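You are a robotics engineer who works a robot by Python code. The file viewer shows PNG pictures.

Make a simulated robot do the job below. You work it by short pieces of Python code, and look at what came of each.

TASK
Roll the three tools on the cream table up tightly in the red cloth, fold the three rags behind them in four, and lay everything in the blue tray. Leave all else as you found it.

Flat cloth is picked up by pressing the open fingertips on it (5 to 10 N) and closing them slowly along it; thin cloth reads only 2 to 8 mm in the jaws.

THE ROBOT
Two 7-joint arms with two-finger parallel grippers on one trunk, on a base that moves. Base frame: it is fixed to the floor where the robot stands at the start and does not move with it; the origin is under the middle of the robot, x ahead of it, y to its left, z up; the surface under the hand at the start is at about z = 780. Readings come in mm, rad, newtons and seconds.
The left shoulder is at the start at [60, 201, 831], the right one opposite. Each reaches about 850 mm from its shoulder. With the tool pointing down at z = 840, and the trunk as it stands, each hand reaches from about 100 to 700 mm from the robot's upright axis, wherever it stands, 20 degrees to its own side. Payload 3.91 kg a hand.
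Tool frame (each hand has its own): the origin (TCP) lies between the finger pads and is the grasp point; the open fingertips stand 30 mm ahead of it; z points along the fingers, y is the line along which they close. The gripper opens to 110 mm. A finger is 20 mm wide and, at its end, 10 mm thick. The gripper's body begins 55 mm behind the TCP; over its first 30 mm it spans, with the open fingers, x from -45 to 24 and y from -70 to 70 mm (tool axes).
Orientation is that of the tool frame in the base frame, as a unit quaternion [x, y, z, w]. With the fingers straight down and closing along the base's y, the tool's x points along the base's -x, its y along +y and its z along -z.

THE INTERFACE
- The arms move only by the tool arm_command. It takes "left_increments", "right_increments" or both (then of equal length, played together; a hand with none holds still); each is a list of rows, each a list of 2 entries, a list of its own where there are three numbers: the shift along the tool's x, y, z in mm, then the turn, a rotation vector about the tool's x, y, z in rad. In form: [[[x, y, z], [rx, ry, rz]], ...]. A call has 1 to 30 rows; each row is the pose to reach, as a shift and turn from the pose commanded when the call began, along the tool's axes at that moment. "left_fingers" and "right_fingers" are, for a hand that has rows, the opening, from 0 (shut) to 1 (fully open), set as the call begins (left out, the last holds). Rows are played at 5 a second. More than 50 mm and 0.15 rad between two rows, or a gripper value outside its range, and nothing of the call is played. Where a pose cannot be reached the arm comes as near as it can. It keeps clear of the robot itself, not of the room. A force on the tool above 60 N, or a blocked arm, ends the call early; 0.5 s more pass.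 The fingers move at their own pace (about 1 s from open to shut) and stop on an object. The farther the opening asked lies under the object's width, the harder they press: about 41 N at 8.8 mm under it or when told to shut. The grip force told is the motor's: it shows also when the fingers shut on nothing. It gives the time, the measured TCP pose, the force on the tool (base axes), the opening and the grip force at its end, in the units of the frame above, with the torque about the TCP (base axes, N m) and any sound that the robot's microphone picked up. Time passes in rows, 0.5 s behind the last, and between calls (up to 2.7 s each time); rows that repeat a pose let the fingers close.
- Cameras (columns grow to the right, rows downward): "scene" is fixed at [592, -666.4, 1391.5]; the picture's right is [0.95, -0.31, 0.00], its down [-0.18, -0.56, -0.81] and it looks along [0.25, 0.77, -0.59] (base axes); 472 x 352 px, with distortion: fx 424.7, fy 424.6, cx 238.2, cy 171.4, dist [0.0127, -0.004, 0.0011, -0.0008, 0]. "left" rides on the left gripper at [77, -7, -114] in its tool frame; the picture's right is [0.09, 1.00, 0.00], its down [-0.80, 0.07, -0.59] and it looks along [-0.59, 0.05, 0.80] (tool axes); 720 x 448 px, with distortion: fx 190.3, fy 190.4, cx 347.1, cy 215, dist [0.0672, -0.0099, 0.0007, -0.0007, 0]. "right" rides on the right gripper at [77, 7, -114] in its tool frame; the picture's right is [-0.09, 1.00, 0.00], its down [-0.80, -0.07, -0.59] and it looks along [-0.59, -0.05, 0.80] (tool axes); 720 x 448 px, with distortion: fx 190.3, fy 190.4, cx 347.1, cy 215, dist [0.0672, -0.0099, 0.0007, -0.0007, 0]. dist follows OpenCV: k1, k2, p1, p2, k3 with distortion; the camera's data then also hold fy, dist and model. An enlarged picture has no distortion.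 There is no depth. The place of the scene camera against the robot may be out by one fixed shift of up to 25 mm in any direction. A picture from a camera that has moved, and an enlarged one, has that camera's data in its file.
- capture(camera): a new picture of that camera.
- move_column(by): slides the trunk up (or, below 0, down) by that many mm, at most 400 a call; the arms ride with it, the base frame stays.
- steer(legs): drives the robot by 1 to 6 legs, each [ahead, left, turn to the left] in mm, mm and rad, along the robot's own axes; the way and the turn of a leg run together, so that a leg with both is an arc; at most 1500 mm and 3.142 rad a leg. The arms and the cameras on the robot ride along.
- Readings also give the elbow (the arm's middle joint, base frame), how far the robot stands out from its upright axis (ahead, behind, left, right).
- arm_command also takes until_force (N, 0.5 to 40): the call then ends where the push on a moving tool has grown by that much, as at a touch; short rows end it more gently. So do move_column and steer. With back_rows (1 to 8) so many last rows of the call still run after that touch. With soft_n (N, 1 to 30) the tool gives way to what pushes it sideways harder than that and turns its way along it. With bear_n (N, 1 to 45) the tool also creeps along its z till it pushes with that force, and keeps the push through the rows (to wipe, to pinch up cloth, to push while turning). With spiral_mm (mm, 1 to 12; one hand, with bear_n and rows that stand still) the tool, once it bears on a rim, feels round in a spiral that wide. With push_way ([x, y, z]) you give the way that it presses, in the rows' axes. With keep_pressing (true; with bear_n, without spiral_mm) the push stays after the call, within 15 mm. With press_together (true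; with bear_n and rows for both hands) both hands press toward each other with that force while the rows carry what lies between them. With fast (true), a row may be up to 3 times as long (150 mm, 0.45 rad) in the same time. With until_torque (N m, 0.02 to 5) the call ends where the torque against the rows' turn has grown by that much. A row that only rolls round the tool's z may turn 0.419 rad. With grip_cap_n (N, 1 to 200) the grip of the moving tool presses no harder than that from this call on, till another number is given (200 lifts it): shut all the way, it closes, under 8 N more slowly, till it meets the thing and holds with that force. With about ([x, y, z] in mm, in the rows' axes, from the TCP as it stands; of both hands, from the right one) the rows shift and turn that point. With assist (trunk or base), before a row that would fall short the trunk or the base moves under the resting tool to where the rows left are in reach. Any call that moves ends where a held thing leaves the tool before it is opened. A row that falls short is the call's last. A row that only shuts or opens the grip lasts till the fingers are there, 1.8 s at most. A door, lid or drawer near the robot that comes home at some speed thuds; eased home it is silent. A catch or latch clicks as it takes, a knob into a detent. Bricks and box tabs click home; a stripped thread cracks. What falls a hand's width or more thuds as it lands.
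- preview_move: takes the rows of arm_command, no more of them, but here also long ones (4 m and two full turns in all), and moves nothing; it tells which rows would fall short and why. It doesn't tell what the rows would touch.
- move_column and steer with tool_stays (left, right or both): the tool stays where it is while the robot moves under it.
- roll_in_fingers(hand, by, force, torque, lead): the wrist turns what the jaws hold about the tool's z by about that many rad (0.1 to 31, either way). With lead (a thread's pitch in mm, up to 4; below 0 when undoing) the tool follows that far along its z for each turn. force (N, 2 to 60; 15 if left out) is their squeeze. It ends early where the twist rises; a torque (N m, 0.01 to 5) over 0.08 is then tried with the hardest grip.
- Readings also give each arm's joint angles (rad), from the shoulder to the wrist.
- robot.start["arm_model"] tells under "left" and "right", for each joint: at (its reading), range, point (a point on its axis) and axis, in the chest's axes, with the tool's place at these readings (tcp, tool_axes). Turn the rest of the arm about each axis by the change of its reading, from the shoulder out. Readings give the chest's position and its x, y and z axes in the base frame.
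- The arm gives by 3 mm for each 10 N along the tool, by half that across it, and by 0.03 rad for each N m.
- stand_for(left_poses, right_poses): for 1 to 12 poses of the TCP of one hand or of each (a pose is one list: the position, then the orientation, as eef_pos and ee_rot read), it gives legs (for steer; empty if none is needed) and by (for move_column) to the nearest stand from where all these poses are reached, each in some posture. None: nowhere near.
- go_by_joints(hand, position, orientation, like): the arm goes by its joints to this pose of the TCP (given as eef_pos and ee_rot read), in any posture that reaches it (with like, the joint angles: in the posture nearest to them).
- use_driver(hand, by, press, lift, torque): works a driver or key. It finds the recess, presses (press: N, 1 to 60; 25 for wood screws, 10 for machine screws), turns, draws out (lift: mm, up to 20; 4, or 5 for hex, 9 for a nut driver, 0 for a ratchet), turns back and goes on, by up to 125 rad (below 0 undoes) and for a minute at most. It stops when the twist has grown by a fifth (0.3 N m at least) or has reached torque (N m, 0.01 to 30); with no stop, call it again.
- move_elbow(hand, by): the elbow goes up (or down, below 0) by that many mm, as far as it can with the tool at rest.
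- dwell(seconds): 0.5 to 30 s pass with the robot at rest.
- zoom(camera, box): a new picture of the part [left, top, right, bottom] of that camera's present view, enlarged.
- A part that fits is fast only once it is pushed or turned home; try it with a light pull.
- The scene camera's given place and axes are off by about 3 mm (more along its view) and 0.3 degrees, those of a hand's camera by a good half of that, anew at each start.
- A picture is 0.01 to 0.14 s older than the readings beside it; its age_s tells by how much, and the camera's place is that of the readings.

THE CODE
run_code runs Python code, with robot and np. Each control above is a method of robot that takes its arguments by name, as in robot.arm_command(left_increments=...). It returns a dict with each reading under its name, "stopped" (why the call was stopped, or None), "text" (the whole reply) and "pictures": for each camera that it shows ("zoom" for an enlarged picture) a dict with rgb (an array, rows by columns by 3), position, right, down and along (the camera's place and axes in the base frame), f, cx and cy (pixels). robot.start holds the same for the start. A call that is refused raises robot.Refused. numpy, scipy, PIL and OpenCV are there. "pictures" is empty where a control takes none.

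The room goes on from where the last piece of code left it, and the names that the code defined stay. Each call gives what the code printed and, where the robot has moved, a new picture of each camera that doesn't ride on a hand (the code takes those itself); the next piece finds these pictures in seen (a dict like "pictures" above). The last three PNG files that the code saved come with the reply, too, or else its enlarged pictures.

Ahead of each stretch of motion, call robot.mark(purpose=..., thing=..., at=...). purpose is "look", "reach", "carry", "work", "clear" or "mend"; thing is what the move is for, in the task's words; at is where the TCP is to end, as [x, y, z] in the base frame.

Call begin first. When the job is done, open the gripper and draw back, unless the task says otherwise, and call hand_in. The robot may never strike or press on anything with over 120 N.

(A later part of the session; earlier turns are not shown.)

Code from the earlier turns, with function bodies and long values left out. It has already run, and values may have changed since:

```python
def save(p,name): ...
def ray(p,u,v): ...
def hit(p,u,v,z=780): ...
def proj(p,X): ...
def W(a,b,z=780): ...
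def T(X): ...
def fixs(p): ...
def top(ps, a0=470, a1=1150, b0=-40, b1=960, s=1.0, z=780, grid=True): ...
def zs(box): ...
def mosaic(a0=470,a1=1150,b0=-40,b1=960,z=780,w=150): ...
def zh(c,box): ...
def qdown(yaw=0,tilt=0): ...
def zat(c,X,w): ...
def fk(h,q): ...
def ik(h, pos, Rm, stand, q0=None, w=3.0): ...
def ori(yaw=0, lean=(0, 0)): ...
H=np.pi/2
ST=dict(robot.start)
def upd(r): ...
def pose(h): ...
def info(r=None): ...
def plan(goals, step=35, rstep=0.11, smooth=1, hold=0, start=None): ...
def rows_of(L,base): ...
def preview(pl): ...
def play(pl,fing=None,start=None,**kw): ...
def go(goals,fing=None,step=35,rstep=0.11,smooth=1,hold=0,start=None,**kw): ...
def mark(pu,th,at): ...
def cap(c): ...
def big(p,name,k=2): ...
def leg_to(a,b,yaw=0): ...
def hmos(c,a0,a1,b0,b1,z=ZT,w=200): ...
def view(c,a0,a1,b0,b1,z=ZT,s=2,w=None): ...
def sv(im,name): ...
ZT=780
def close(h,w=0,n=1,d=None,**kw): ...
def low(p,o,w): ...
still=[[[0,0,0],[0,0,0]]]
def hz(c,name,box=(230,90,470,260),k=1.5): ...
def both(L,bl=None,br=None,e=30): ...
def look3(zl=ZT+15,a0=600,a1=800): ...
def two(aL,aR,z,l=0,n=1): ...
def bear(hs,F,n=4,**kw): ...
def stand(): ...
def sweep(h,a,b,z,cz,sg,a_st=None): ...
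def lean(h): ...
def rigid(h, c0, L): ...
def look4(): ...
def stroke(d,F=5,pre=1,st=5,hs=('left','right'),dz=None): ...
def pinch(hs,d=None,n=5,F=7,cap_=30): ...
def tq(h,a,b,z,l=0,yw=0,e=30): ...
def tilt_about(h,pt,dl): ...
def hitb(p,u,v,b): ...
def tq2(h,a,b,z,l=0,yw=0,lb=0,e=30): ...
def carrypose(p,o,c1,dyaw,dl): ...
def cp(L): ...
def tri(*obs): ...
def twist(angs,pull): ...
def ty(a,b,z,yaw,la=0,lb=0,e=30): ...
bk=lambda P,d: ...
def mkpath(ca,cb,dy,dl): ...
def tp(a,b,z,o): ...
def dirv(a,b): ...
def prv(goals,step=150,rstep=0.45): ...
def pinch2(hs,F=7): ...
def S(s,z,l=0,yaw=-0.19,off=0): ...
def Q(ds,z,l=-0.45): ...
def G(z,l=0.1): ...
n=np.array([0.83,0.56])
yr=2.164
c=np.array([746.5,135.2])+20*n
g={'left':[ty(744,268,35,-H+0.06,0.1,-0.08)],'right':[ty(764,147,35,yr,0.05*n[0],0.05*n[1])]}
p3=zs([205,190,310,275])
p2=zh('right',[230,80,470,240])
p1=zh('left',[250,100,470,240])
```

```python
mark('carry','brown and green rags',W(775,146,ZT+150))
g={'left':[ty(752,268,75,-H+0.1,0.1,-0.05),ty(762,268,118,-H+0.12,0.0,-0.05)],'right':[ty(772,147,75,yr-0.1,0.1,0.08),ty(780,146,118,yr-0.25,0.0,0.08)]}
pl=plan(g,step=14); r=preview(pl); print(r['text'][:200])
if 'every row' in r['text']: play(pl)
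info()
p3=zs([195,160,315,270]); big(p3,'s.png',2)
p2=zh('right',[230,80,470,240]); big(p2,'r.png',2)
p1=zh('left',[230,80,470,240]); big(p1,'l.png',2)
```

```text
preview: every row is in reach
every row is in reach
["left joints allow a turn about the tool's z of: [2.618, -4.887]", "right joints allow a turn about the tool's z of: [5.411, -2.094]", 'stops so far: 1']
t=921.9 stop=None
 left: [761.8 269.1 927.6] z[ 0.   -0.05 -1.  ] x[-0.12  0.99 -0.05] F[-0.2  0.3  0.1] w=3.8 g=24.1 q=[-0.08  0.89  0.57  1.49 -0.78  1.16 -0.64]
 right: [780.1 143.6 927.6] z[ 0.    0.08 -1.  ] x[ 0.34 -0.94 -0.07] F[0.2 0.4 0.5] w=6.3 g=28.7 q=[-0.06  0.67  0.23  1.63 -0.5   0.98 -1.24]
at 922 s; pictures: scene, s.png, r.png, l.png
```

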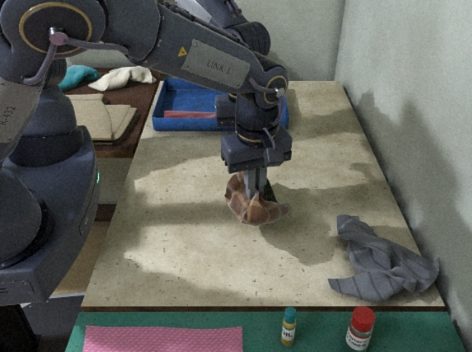

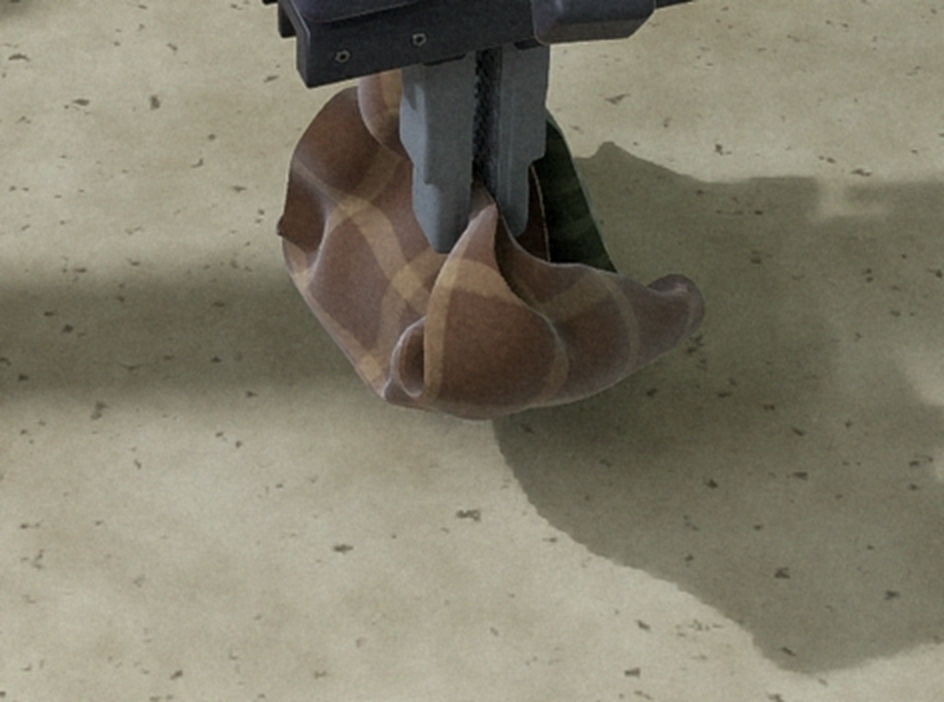

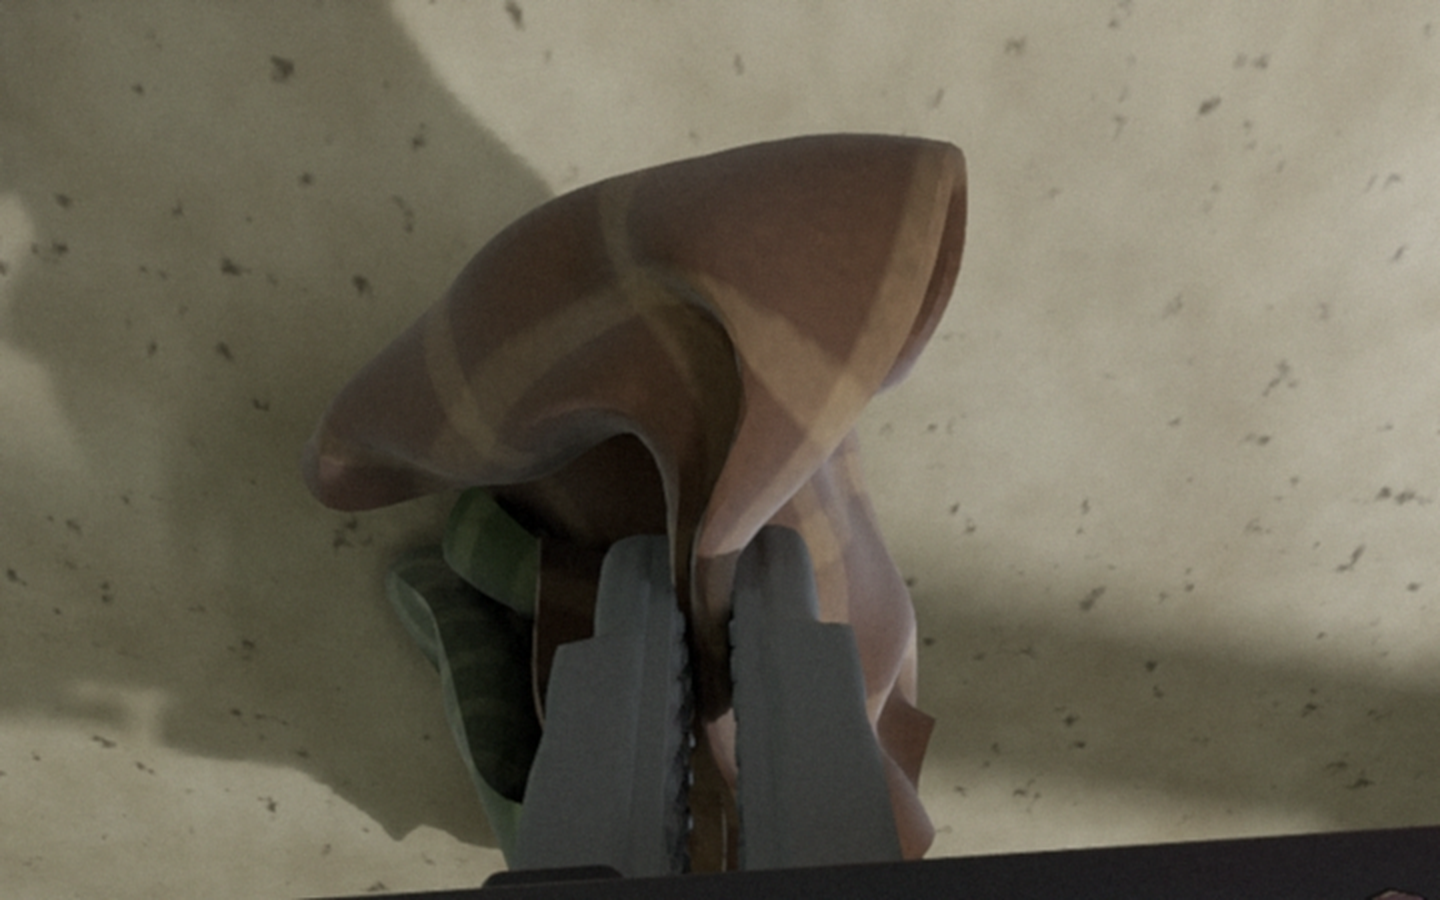

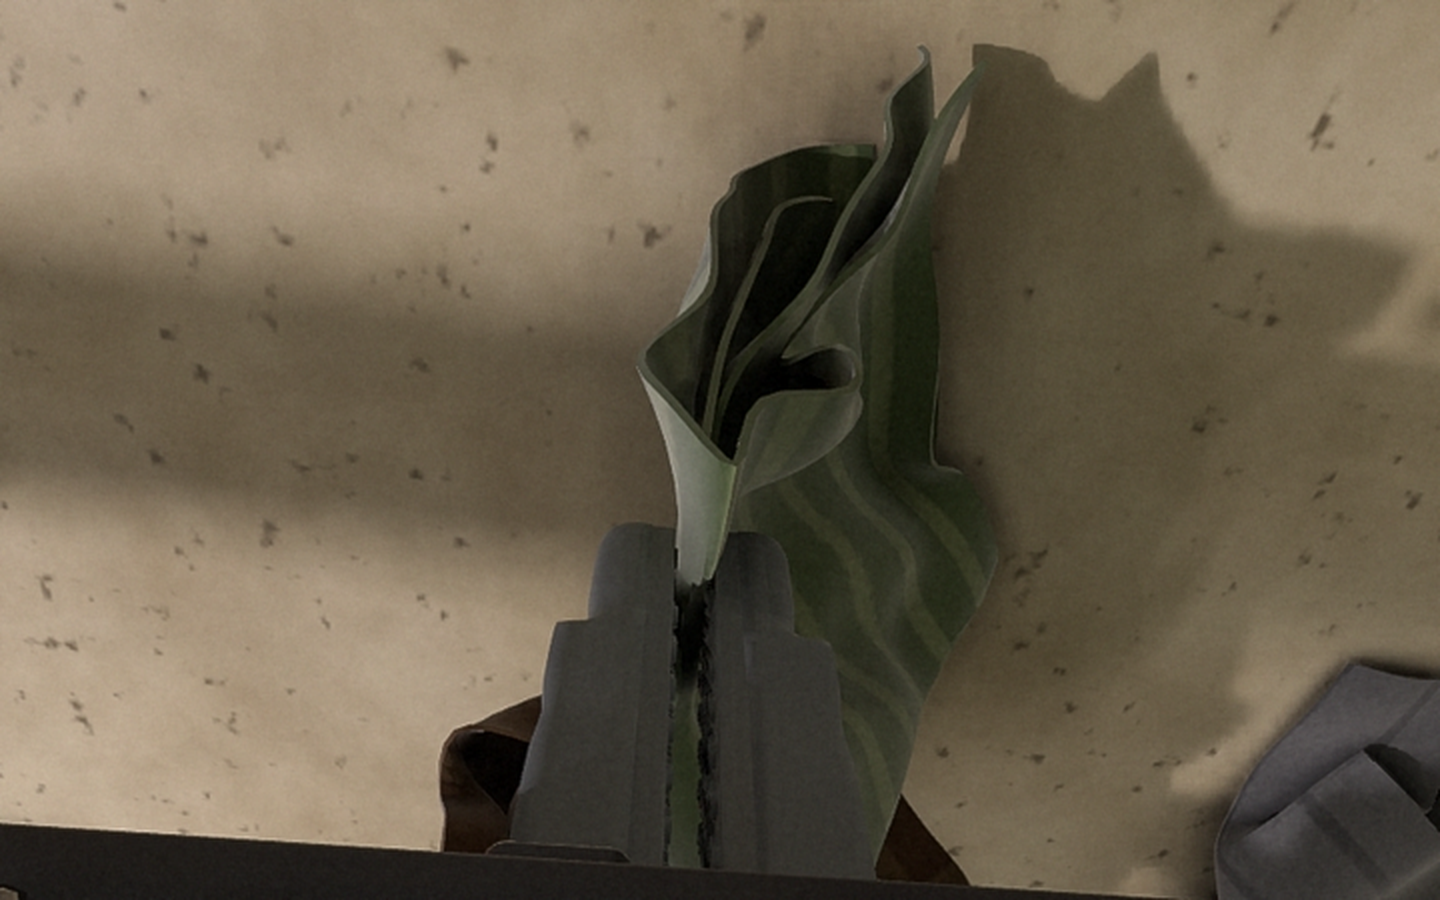

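```python
def pair(a,b,z,th,lr,ll,dz=0):
    # a,b: right tip; th: turn of the pair; lr,ll: leans (la,lb)
    c,s=np.cos(th),np.sin(th); d=np.array([-18*c-122*s,-18*s+122*c])
    return ty(a+d[0],b+d[1],z+dz,-1.45+th,*ll), ty(a,b,z,1.91+th,*lr)
def mk(L): 
    ps=[pair(*x) for x in L]; return {'left':[p[0] for p in ps],'right':[p[1] for p in ps]}
La=[(775,170,165,0.15,(0,0.1),(0,-0.03)),(745,320,190,0.8,(0,0.2),(0.03,0.05)),(710,500,195,1.4,(0.0,0.45),(0.08,0.2))]
Lb=[(692,650,190,1.57,(0.05,0.75),(0.12,0.4)),(688,735,150,1.57,(0.1,0.95),(0.15,0.45)),(688,735,100,1.57,(0.1,0.95),(0.15,0.45)),(688,708,35,1.57,(0.1,0.8),(0.15,0.3))]
pl=plan(mk(La+Lb),step=60,rstep=0.2,smooth=0); print(len(pl['left'])); r=preview(pl); print(r['text'][:1500])
```

```text
17
preview: every row is in reach
every row is in reach
at 922 s; pictures: scene
```

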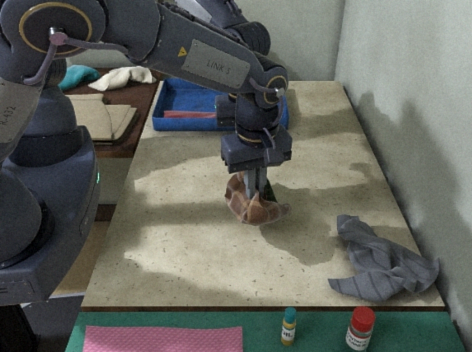

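```python
mark('carry','brown and green rags',W(700,500,ZT+225))
La=[(775,170,165,0.15,(0,0.1),(0,-0.03)),(745,320,190,0.8,(0,0.15),(0.03,0.0)),(705,490,195,1.5,(0.0,0.3),(0.08,0.1))]
pl=plan(mk(La),step=25,rstep=0.09); r=preview(pl) if len(pl['left'])<=30 else None; print(len(pl['left']))
if r and 'every row' in r['text']: play(pl)
info()
p2=zh('right',[200,80,500,250]); big(p2,'r.png',2)
p1=zh('left',[200,80,500,250]); big(p1,'l.png',2)
p3=zs([130,70,300,200]); big(p3,'s.png',2)
```

```text
preview: every row is in reach
21
["left joints allow a turn about the tool's z of: [3.316, -2.618]", "right joints allow a turn about the tool's z of: [5.76, -0.873]", 'stops so far: 1']
t=927.7 stop=None
 left: [ 579.6  477.4 1005.3] z[ 0.08  0.1  -0.99] x[-1.   -0.05 -0.08] F[ 0.2  0.2 -0.1] w=3.8 g=24.1 q=[ 0.2   0.    0.36  2.16 -0.53  1.03  0.37]
 right: [ 705.8  480.9 1005.7] z[ 0.    0.3  -0.95] x[0.97 0.25 0.08] F[1.  2.  1.6] w=6.1 g=27.9 q=[-0.5   1.1   0.62  1.06 -0.67  1.18 -2.17]
at 928 s; pictures: scene, r.png, l.png, s.png
```

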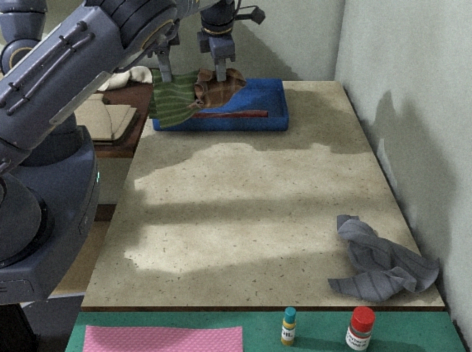

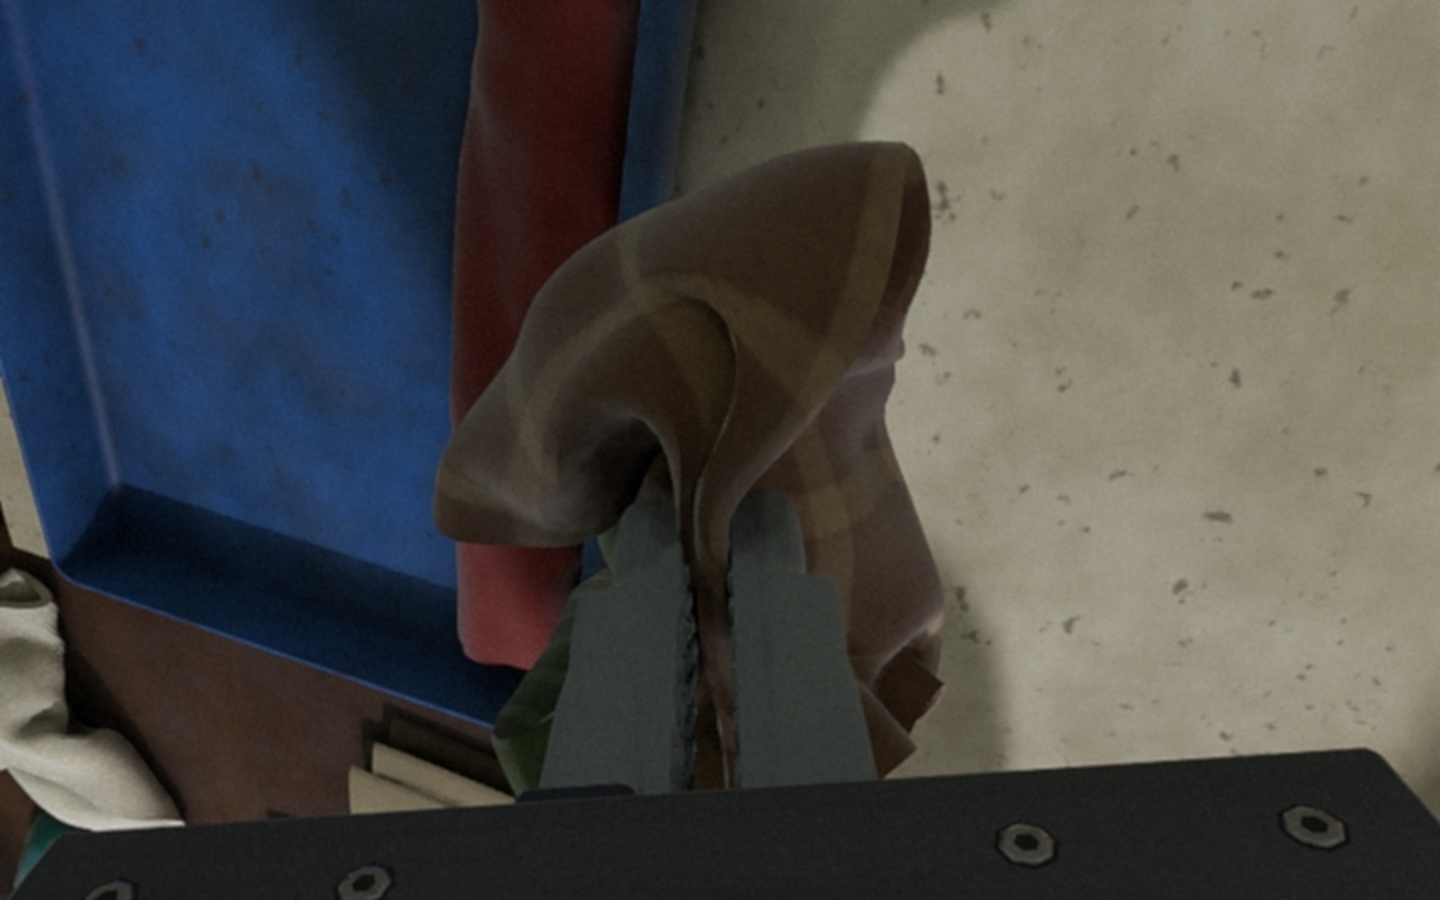

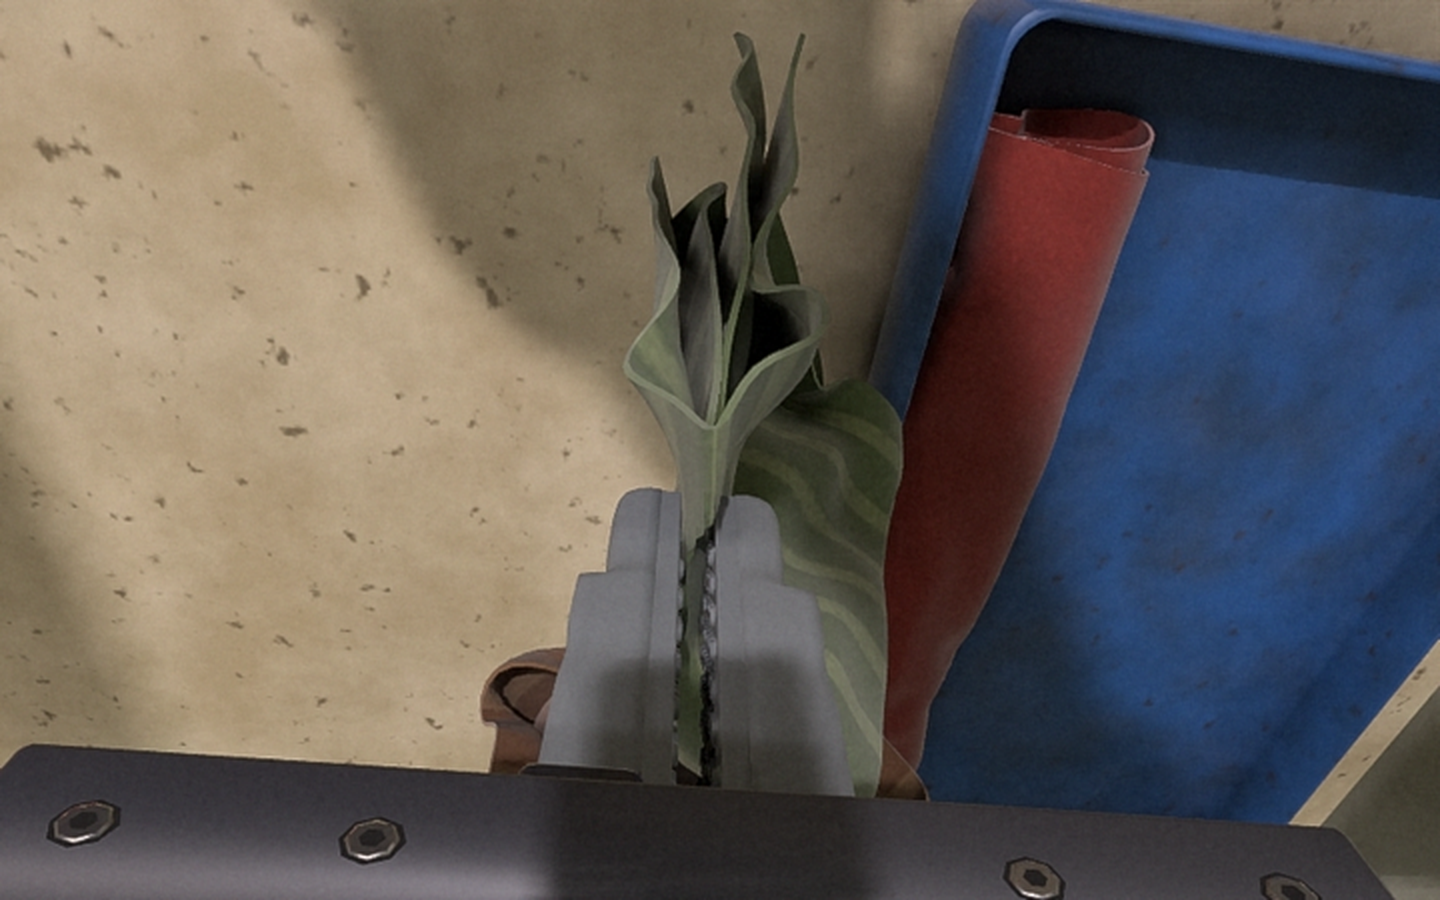

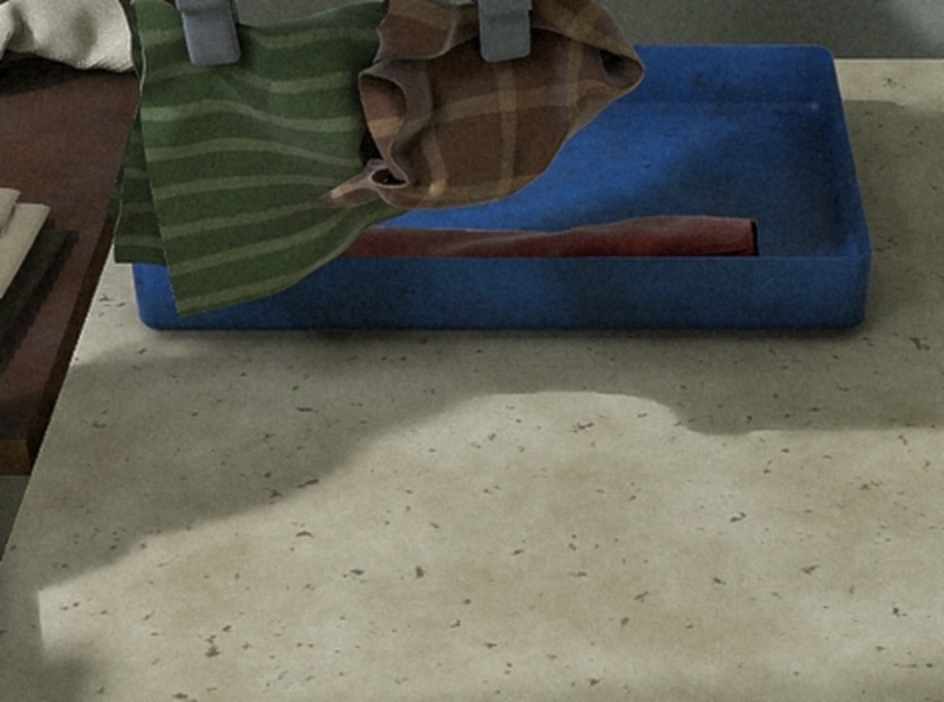

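```python
print('G1',tri((p3,182/2,315/2),(p1,657/2,157/2)))
print('G2',tri((p3,113/2,262/2),(p1,802/2,33/2)), tri((p3,113/2,262/2),(p1,738/2,33/2)))
print('closed',tri((p3,643/2,68/2),(p2,915/2,148/2)))
print('B F1 open',tri((p3,362/2,75/2),(p1,485/2,690/2)))
p3b=zs([140,55,260,140]); big(p3b,'s.png',2)
```

```text
G1 (array([552.9, 475.5,  64.9]), array([2.3, 2.3]))
G2 (array([519.4, 503.4,  78.5]), array([0.3, 0.3])) (array([521.7, 488.5,  86.4]), array([1.5, 1.5]))
closed (array([770.4, 473.7, 191.1]), array([0.4, 0.4]))
B F1 open (array([639.6, 446.4, 189.4]), array([14.1, 14.1]))
at 928 s; pictures: s.png
```

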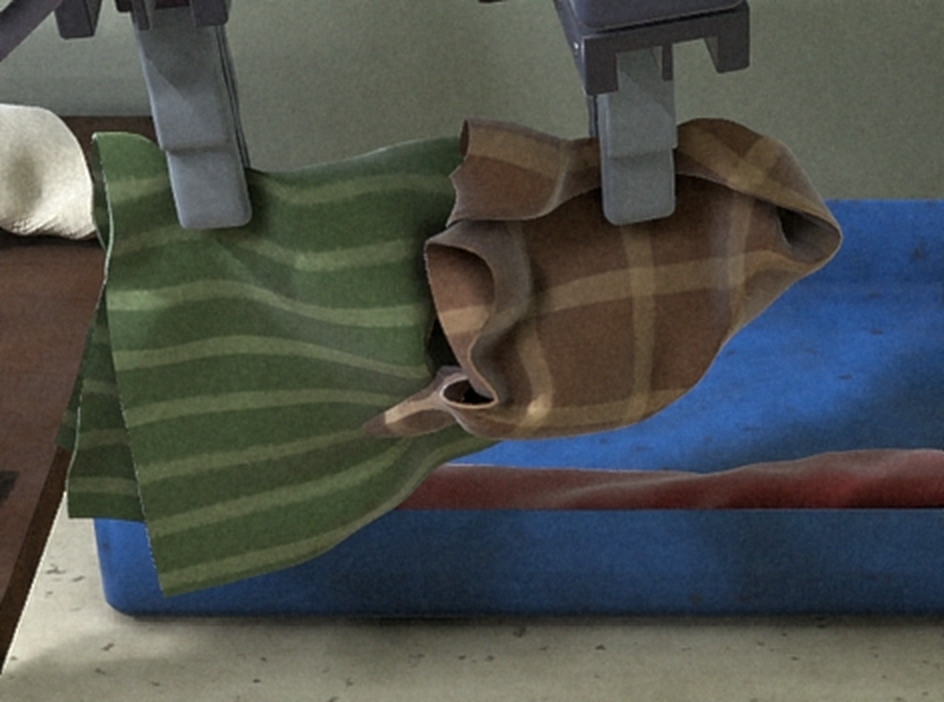

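```python
mark('carry','brown and green rags',W(725,700,ZT+185))
g={'left':[ty(588,620,202,-0.05,0.12,0.25),ty(590,715,190,-0.15,0.15,0.35),ty(592,755,150,-0.2,0.15,0.4)],
   'right':[ty(722,610,200,3.3,0.05,0.55),ty(730,680,190,3.2,0.12,0.8),ty(732,712,152,3.15,0.15,0.9)]}
pl=plan(g,step=25,rstep=0.09); r=preview(pl); print(len(pl['left']),r['text'][:500])
g2={'left':g['left']+[ty(582,730,90,-0.2,0.15,0.4),ty(574,700,22,-0.18,0.15,0.3)],
   'right':g['right']+[ty(728,700,100,3.15,0.15,0.85),ty(724,688,55,3.15,0.15,0.75)]}
pl2=plan(g2,step=50,rstep=0.2); r2=preview(pl2); print(r2['text'][:500])
```

```text
preview: every row is in reach
15 every row is in reach
preview: every row is in reach
every row is in reach
at 928 s; pictures: scene
```

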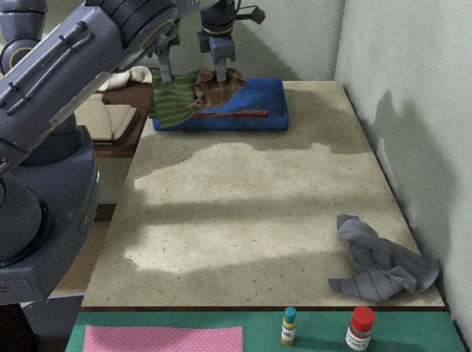

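```python
play(pl)
info(); print(ST.get('left_elbow'), ST.get('right_elbow'))
p2=zh('right',[180,80,500,260]); big(p2,'r.png',2)
p1=zh('left',[200,60,520,250]); big(p1,'l.png',2)
p3=zs([140,55,290,150]); big(p3,'s.png',2)
```

```text
["left joints allow a turn about the tool's z of: [2.793, -3.316]", "right joints allow a turn about the tool's z of: [5.585, -1.047]", 'stops so far: 1']
t=931.6 stop=None
 left: [588.3 743.6 957.6] z[ 0.15  0.39 -0.91] x[-0.98  0.21 -0.07] F[0.1 0.  0.1] w=3.8 g=24.2 q=[ 0.54  0.17 -0.02  1.93 -0.89  0.62 -0.28]
 right: [727.9 688.6 948.7] z[ 0.12  0.78 -0.61] x[ 0.99 -0.05  0.13] F[1.5 3.3 2.2] w=5.9 g=24.0 q=[-0.67  1.56  0.67  0.58 -0.65  0.56 -2.1 ]
[493.9, 424.0, 1344.0] [639.0, 41.0, 1115.0]
at 932 s; pictures: scene, r.png, l.png, s.png
```

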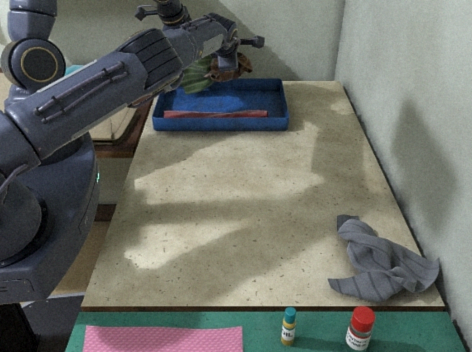

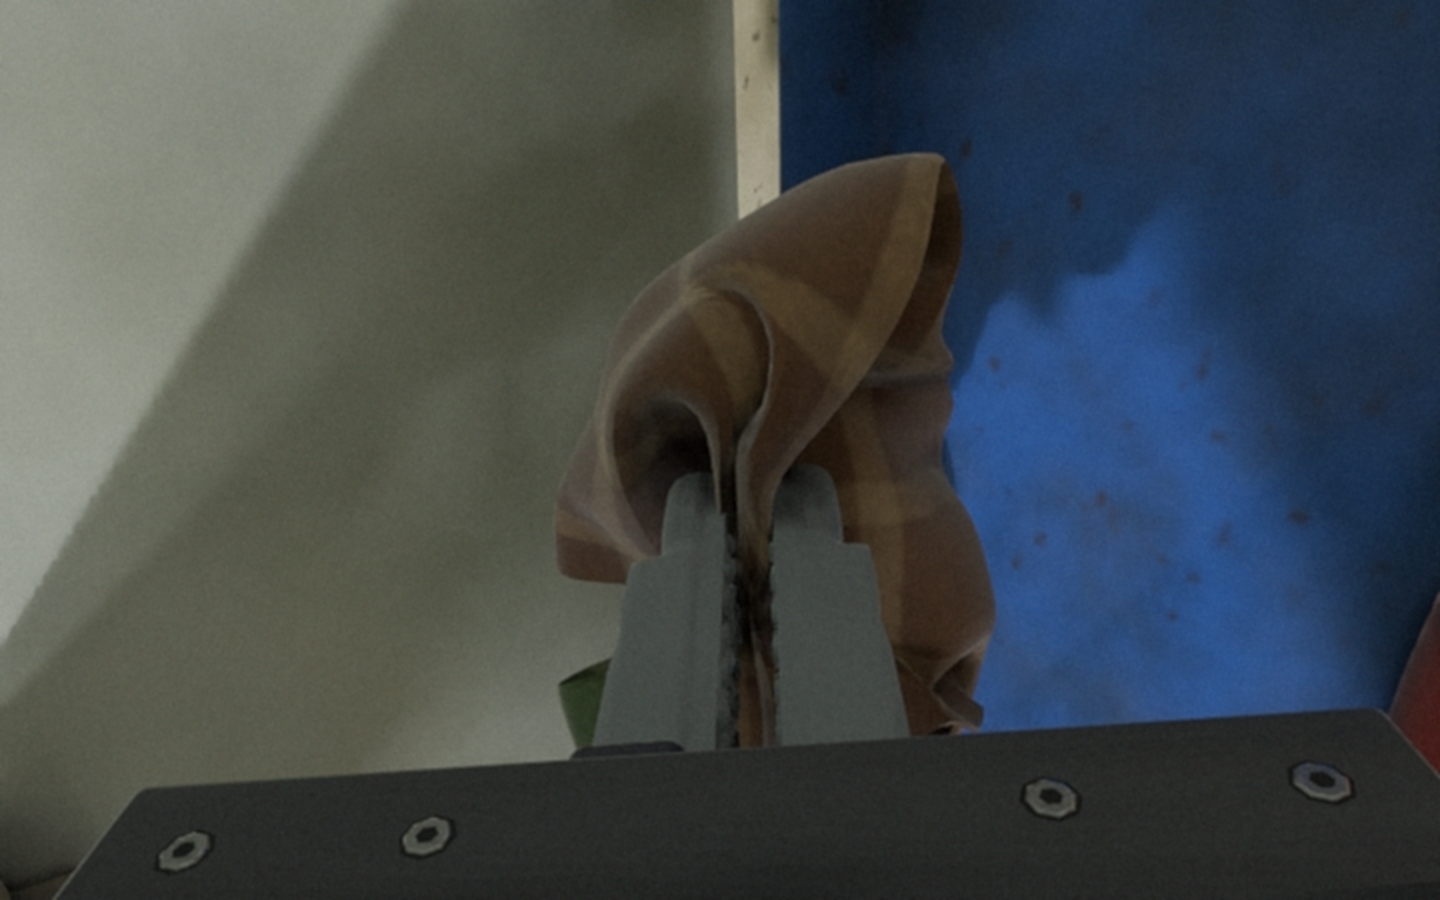

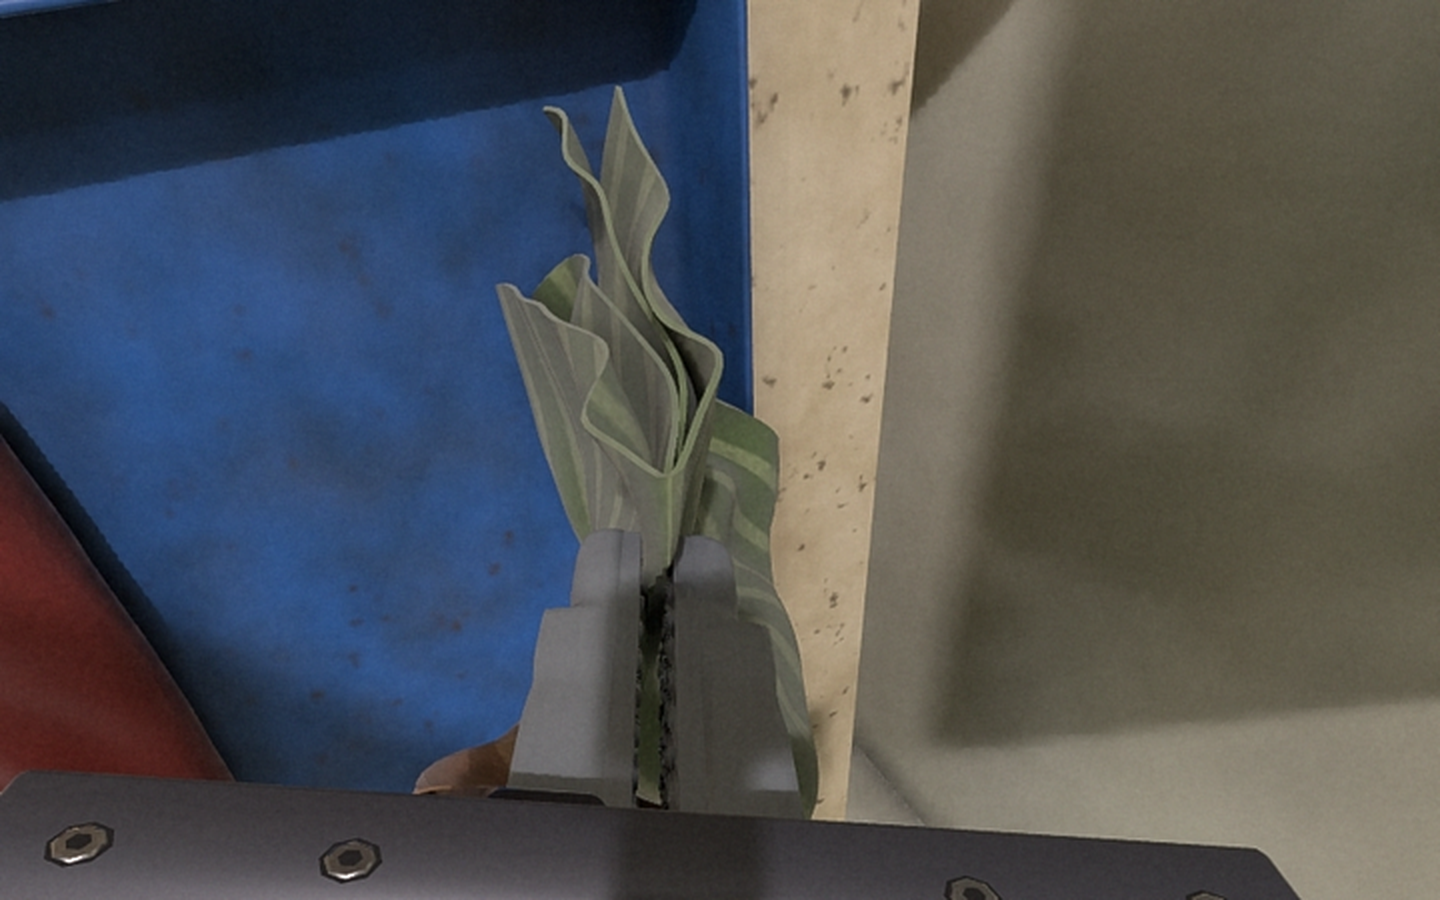

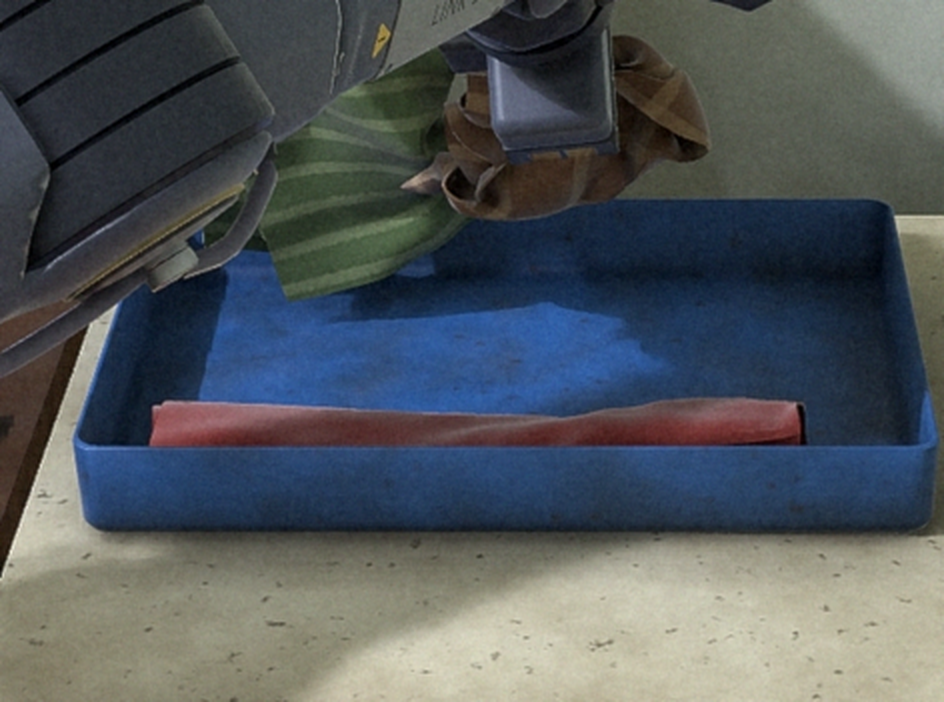

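```python
print('G1',tri((p3,287/2,300/2),(p1,499/2,285/2)))
for z in (815,825,835): print(T(hit(p1,617/2,88/2,z)).round(),T(hit(p1,545/2,108/2,z)).round())
g={'left':[ty(590,768,128,-0.2,0.15,0.45),ty(584,745,100,-0.2,0.15,0.5),ty(580,722,68,-0.2,0.15,0.5)],
   'right':[ty(732,718,135,3.15,0.15,0.9),ty(730,708,112,3.15,0.15,0.87),ty(729,700,85,3.15,0.15,0.82)]}
pl=plan(g,step=12,rstep=0.09); r=preview(pl); print(len(pl['left']),r['text'][:500])
if 'every row' in r['text']: play(pl)
info()
p2=zh('right',[180,80,500,260]); big(p2,'r.png',2)
p1=zh('left',[200,60,520,250]); big(p1,'l.png',2)
p3=zs([140,55,290,150]); big(p3,'s.png',2)
```

```text
G1 (array([582.2, 765.4,  18.4]), array([2.6, 2.6]))
[537. 798. 815.] [539. 780. 815.]
[536. 794. 825.] [537. 777. 825.]
[534. 791. 835.] [535. 774. 835.]
preview: every row is in reach
13 every row is in reach
["left joints allow a turn about the tool's z of: [3.491, -2.443]", "right joints allow a turn about the tool's z of: [5.585, -1.047]", 'stops so far: 1']
t=935.0 stop=None
 left: [575.8 707.6 873.5] z[ 0.15  0.47 -0.87] x[-0.97  0.22 -0.05] F[-0.1  0.4  0.3] w=3.8 g=23.9 q=[ 0.44  0.34 -0.12  2.15 -1.63  0.5   0.55]
 right: [725.4 678.1 885.4] z[ 0.13  0.73 -0.67] x[ 0.99 -0.05  0.14] F[1.7 3.4 2.3] w=5.9 g=23.9 q=[-0.66  1.62  0.6   0.61 -0.67  0.53 -2.06]
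at 935 s; pictures: scene, r.png, l.png, s.png
```

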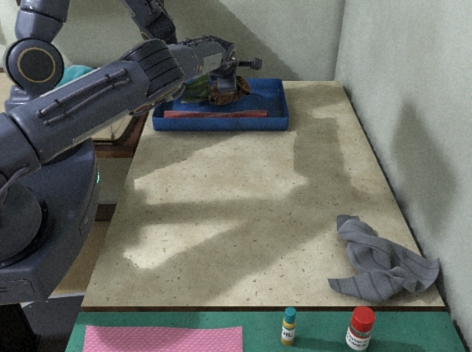

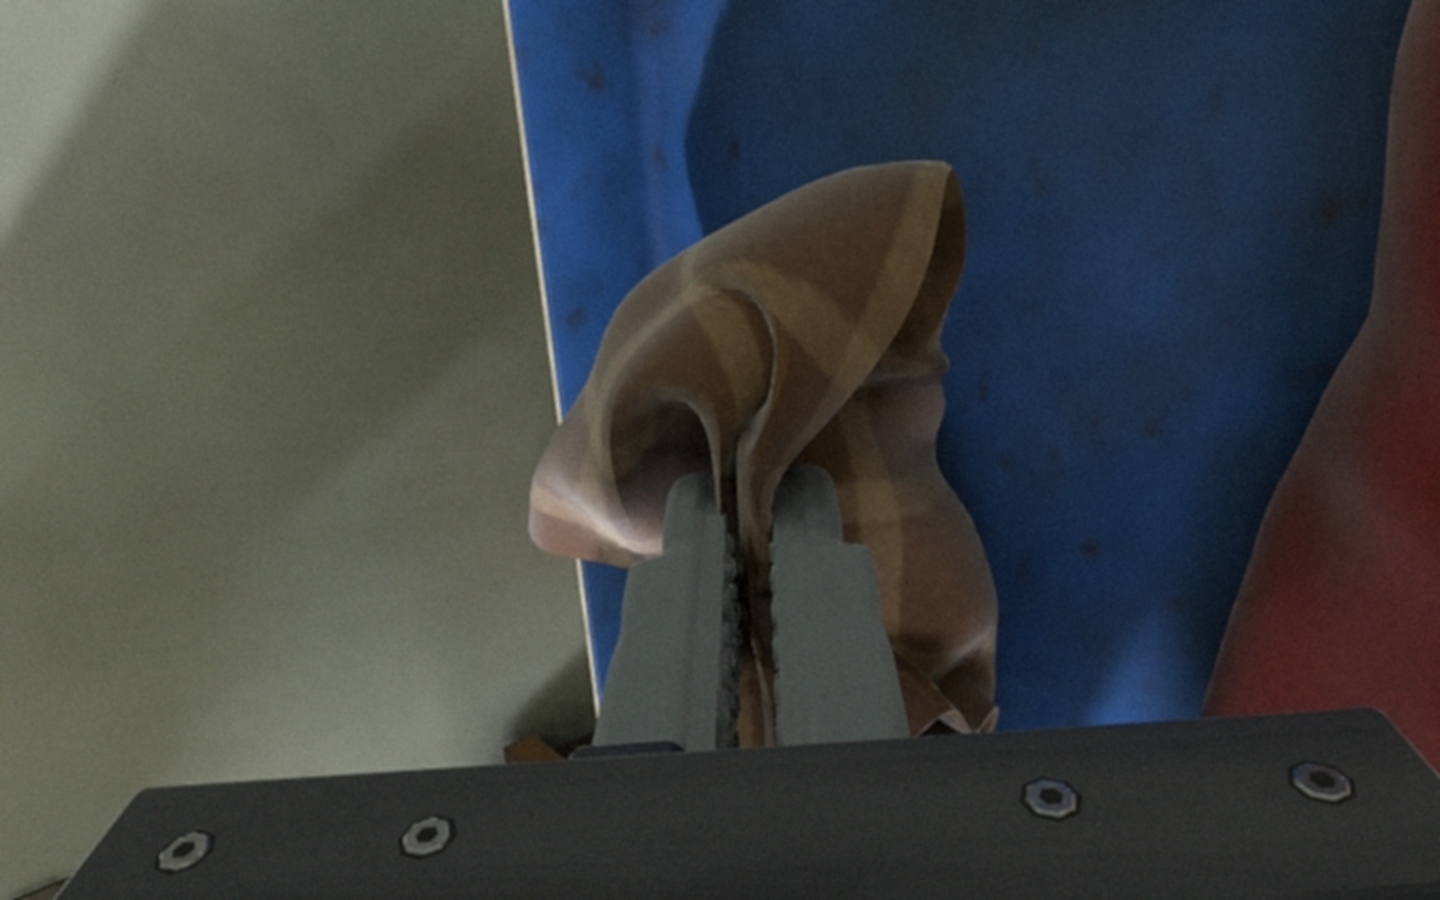

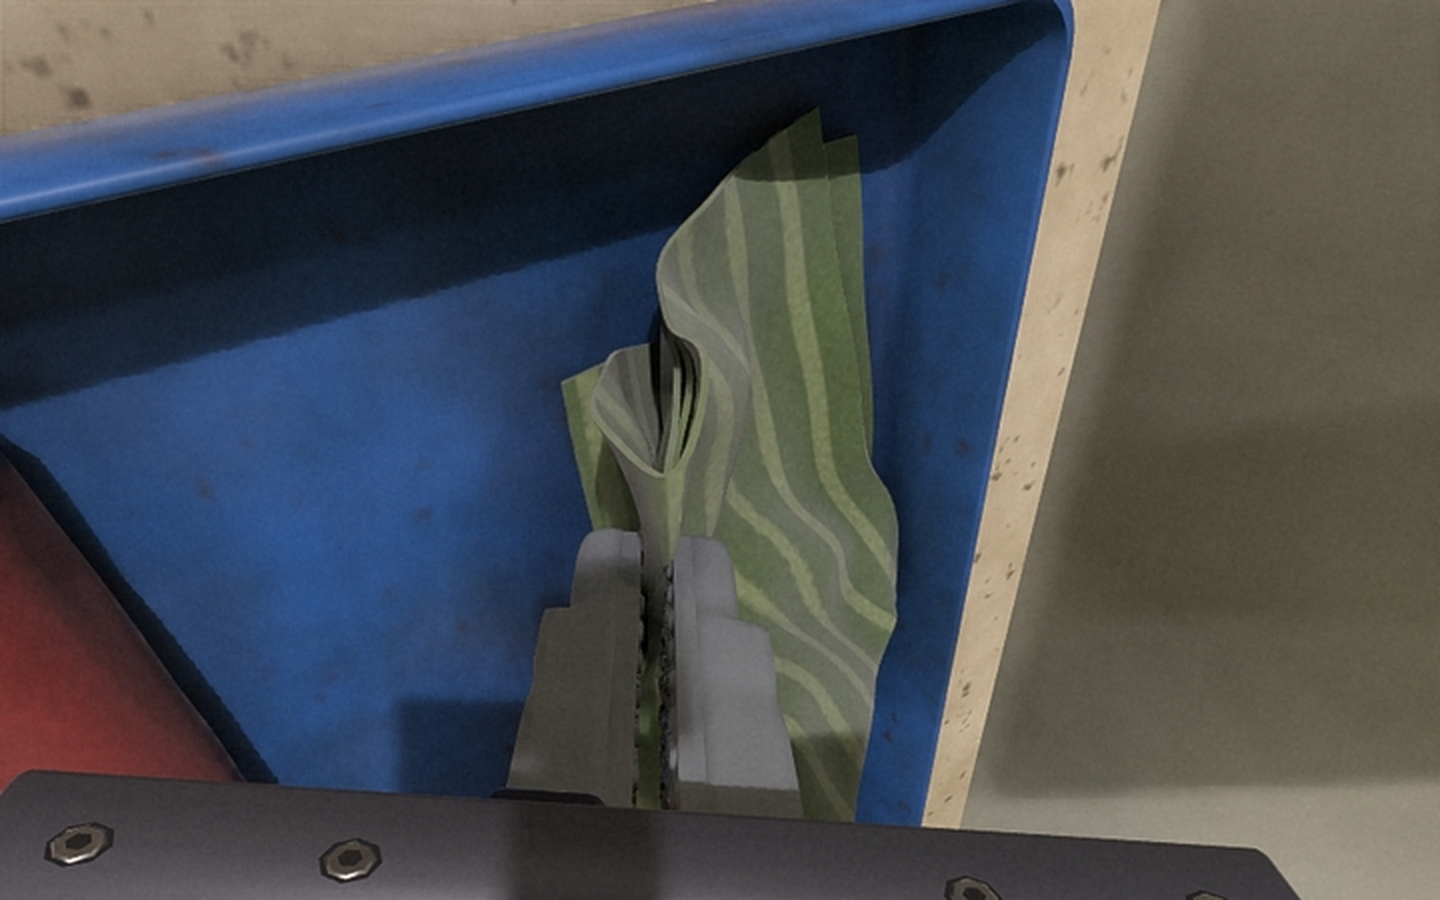

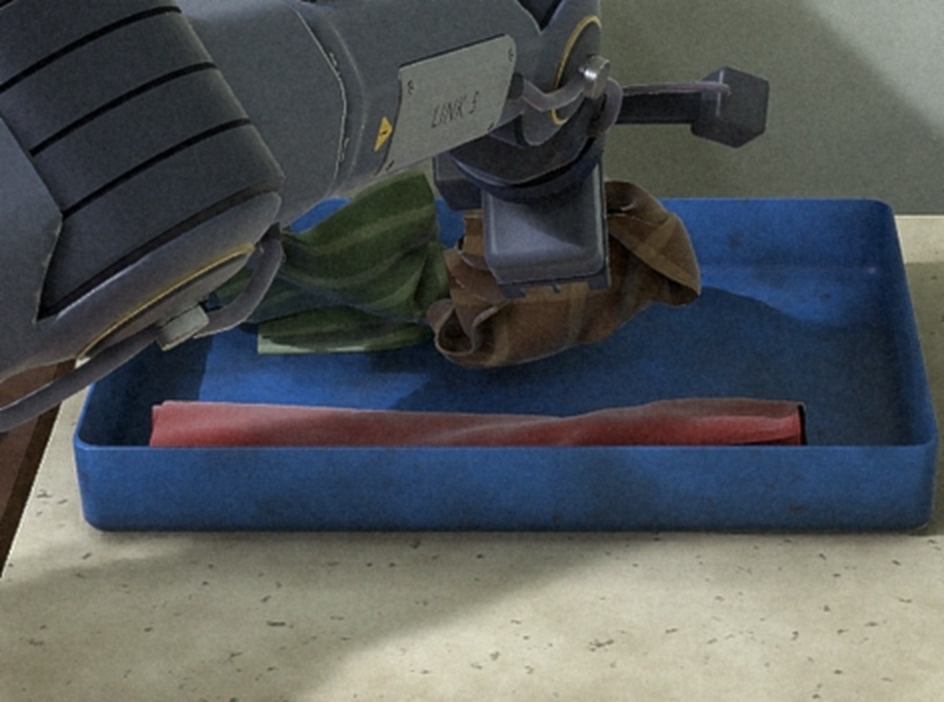

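```python
print(T(hit(p1,562/2,382/2,783)).round())
mark('mend','green rag',W(585,715,ZT+165))
g={'left':[ty(584,722,110,-0.2,0.15,0.6),ty(588,738,142,-0.15,0.15,0.85)],
   'right':[ty(730,700,115,3.15,0.15,0.85),ty(732,706,140,3.15,0.15,0.92)]}
pl=plan(g,step=15,rstep=0.09); r=preview(pl); print(len(pl['left']),r['text'][:500])
if 'every row' in r['text']: play(pl)
info()
p1=zh('left',[200,60,520,250]); big(p1,'l.png',2)
p3=zs([140,55,290,150]); big(p3,'s.png',2)
```

```text
[568. 733. 783.]
preview: every row is in reach
8 every row is in reach
["left joints allow a turn about the tool's z of: [3.84, -2.094]", "right joints allow a turn about the tool's z of: [5.76, -1.047]", 'stops so far: 1']
t=937.1 stop=None
 left: [583.7 714.9 941.8] z[ 0.13  0.75 -0.64] x[-0.99  0.15 -0.02] F[-0.   0.1  0. ] w=3.8 g=23.8 q=[ 0.28  0.29 -0.1   2.22 -1.83  0.91  0.84]
 right: [727.3 682.  938.3] z[ 0.13  0.79 -0.6 ] x[ 0.99 -0.06  0.13] F[1.7 3.6 2.2] w=5.9 g=23.8 q=[-0.64  1.54  0.65  0.67 -0.65  0.48 -2.07]
at 938 s; pictures: scene, l.png, s.png
```

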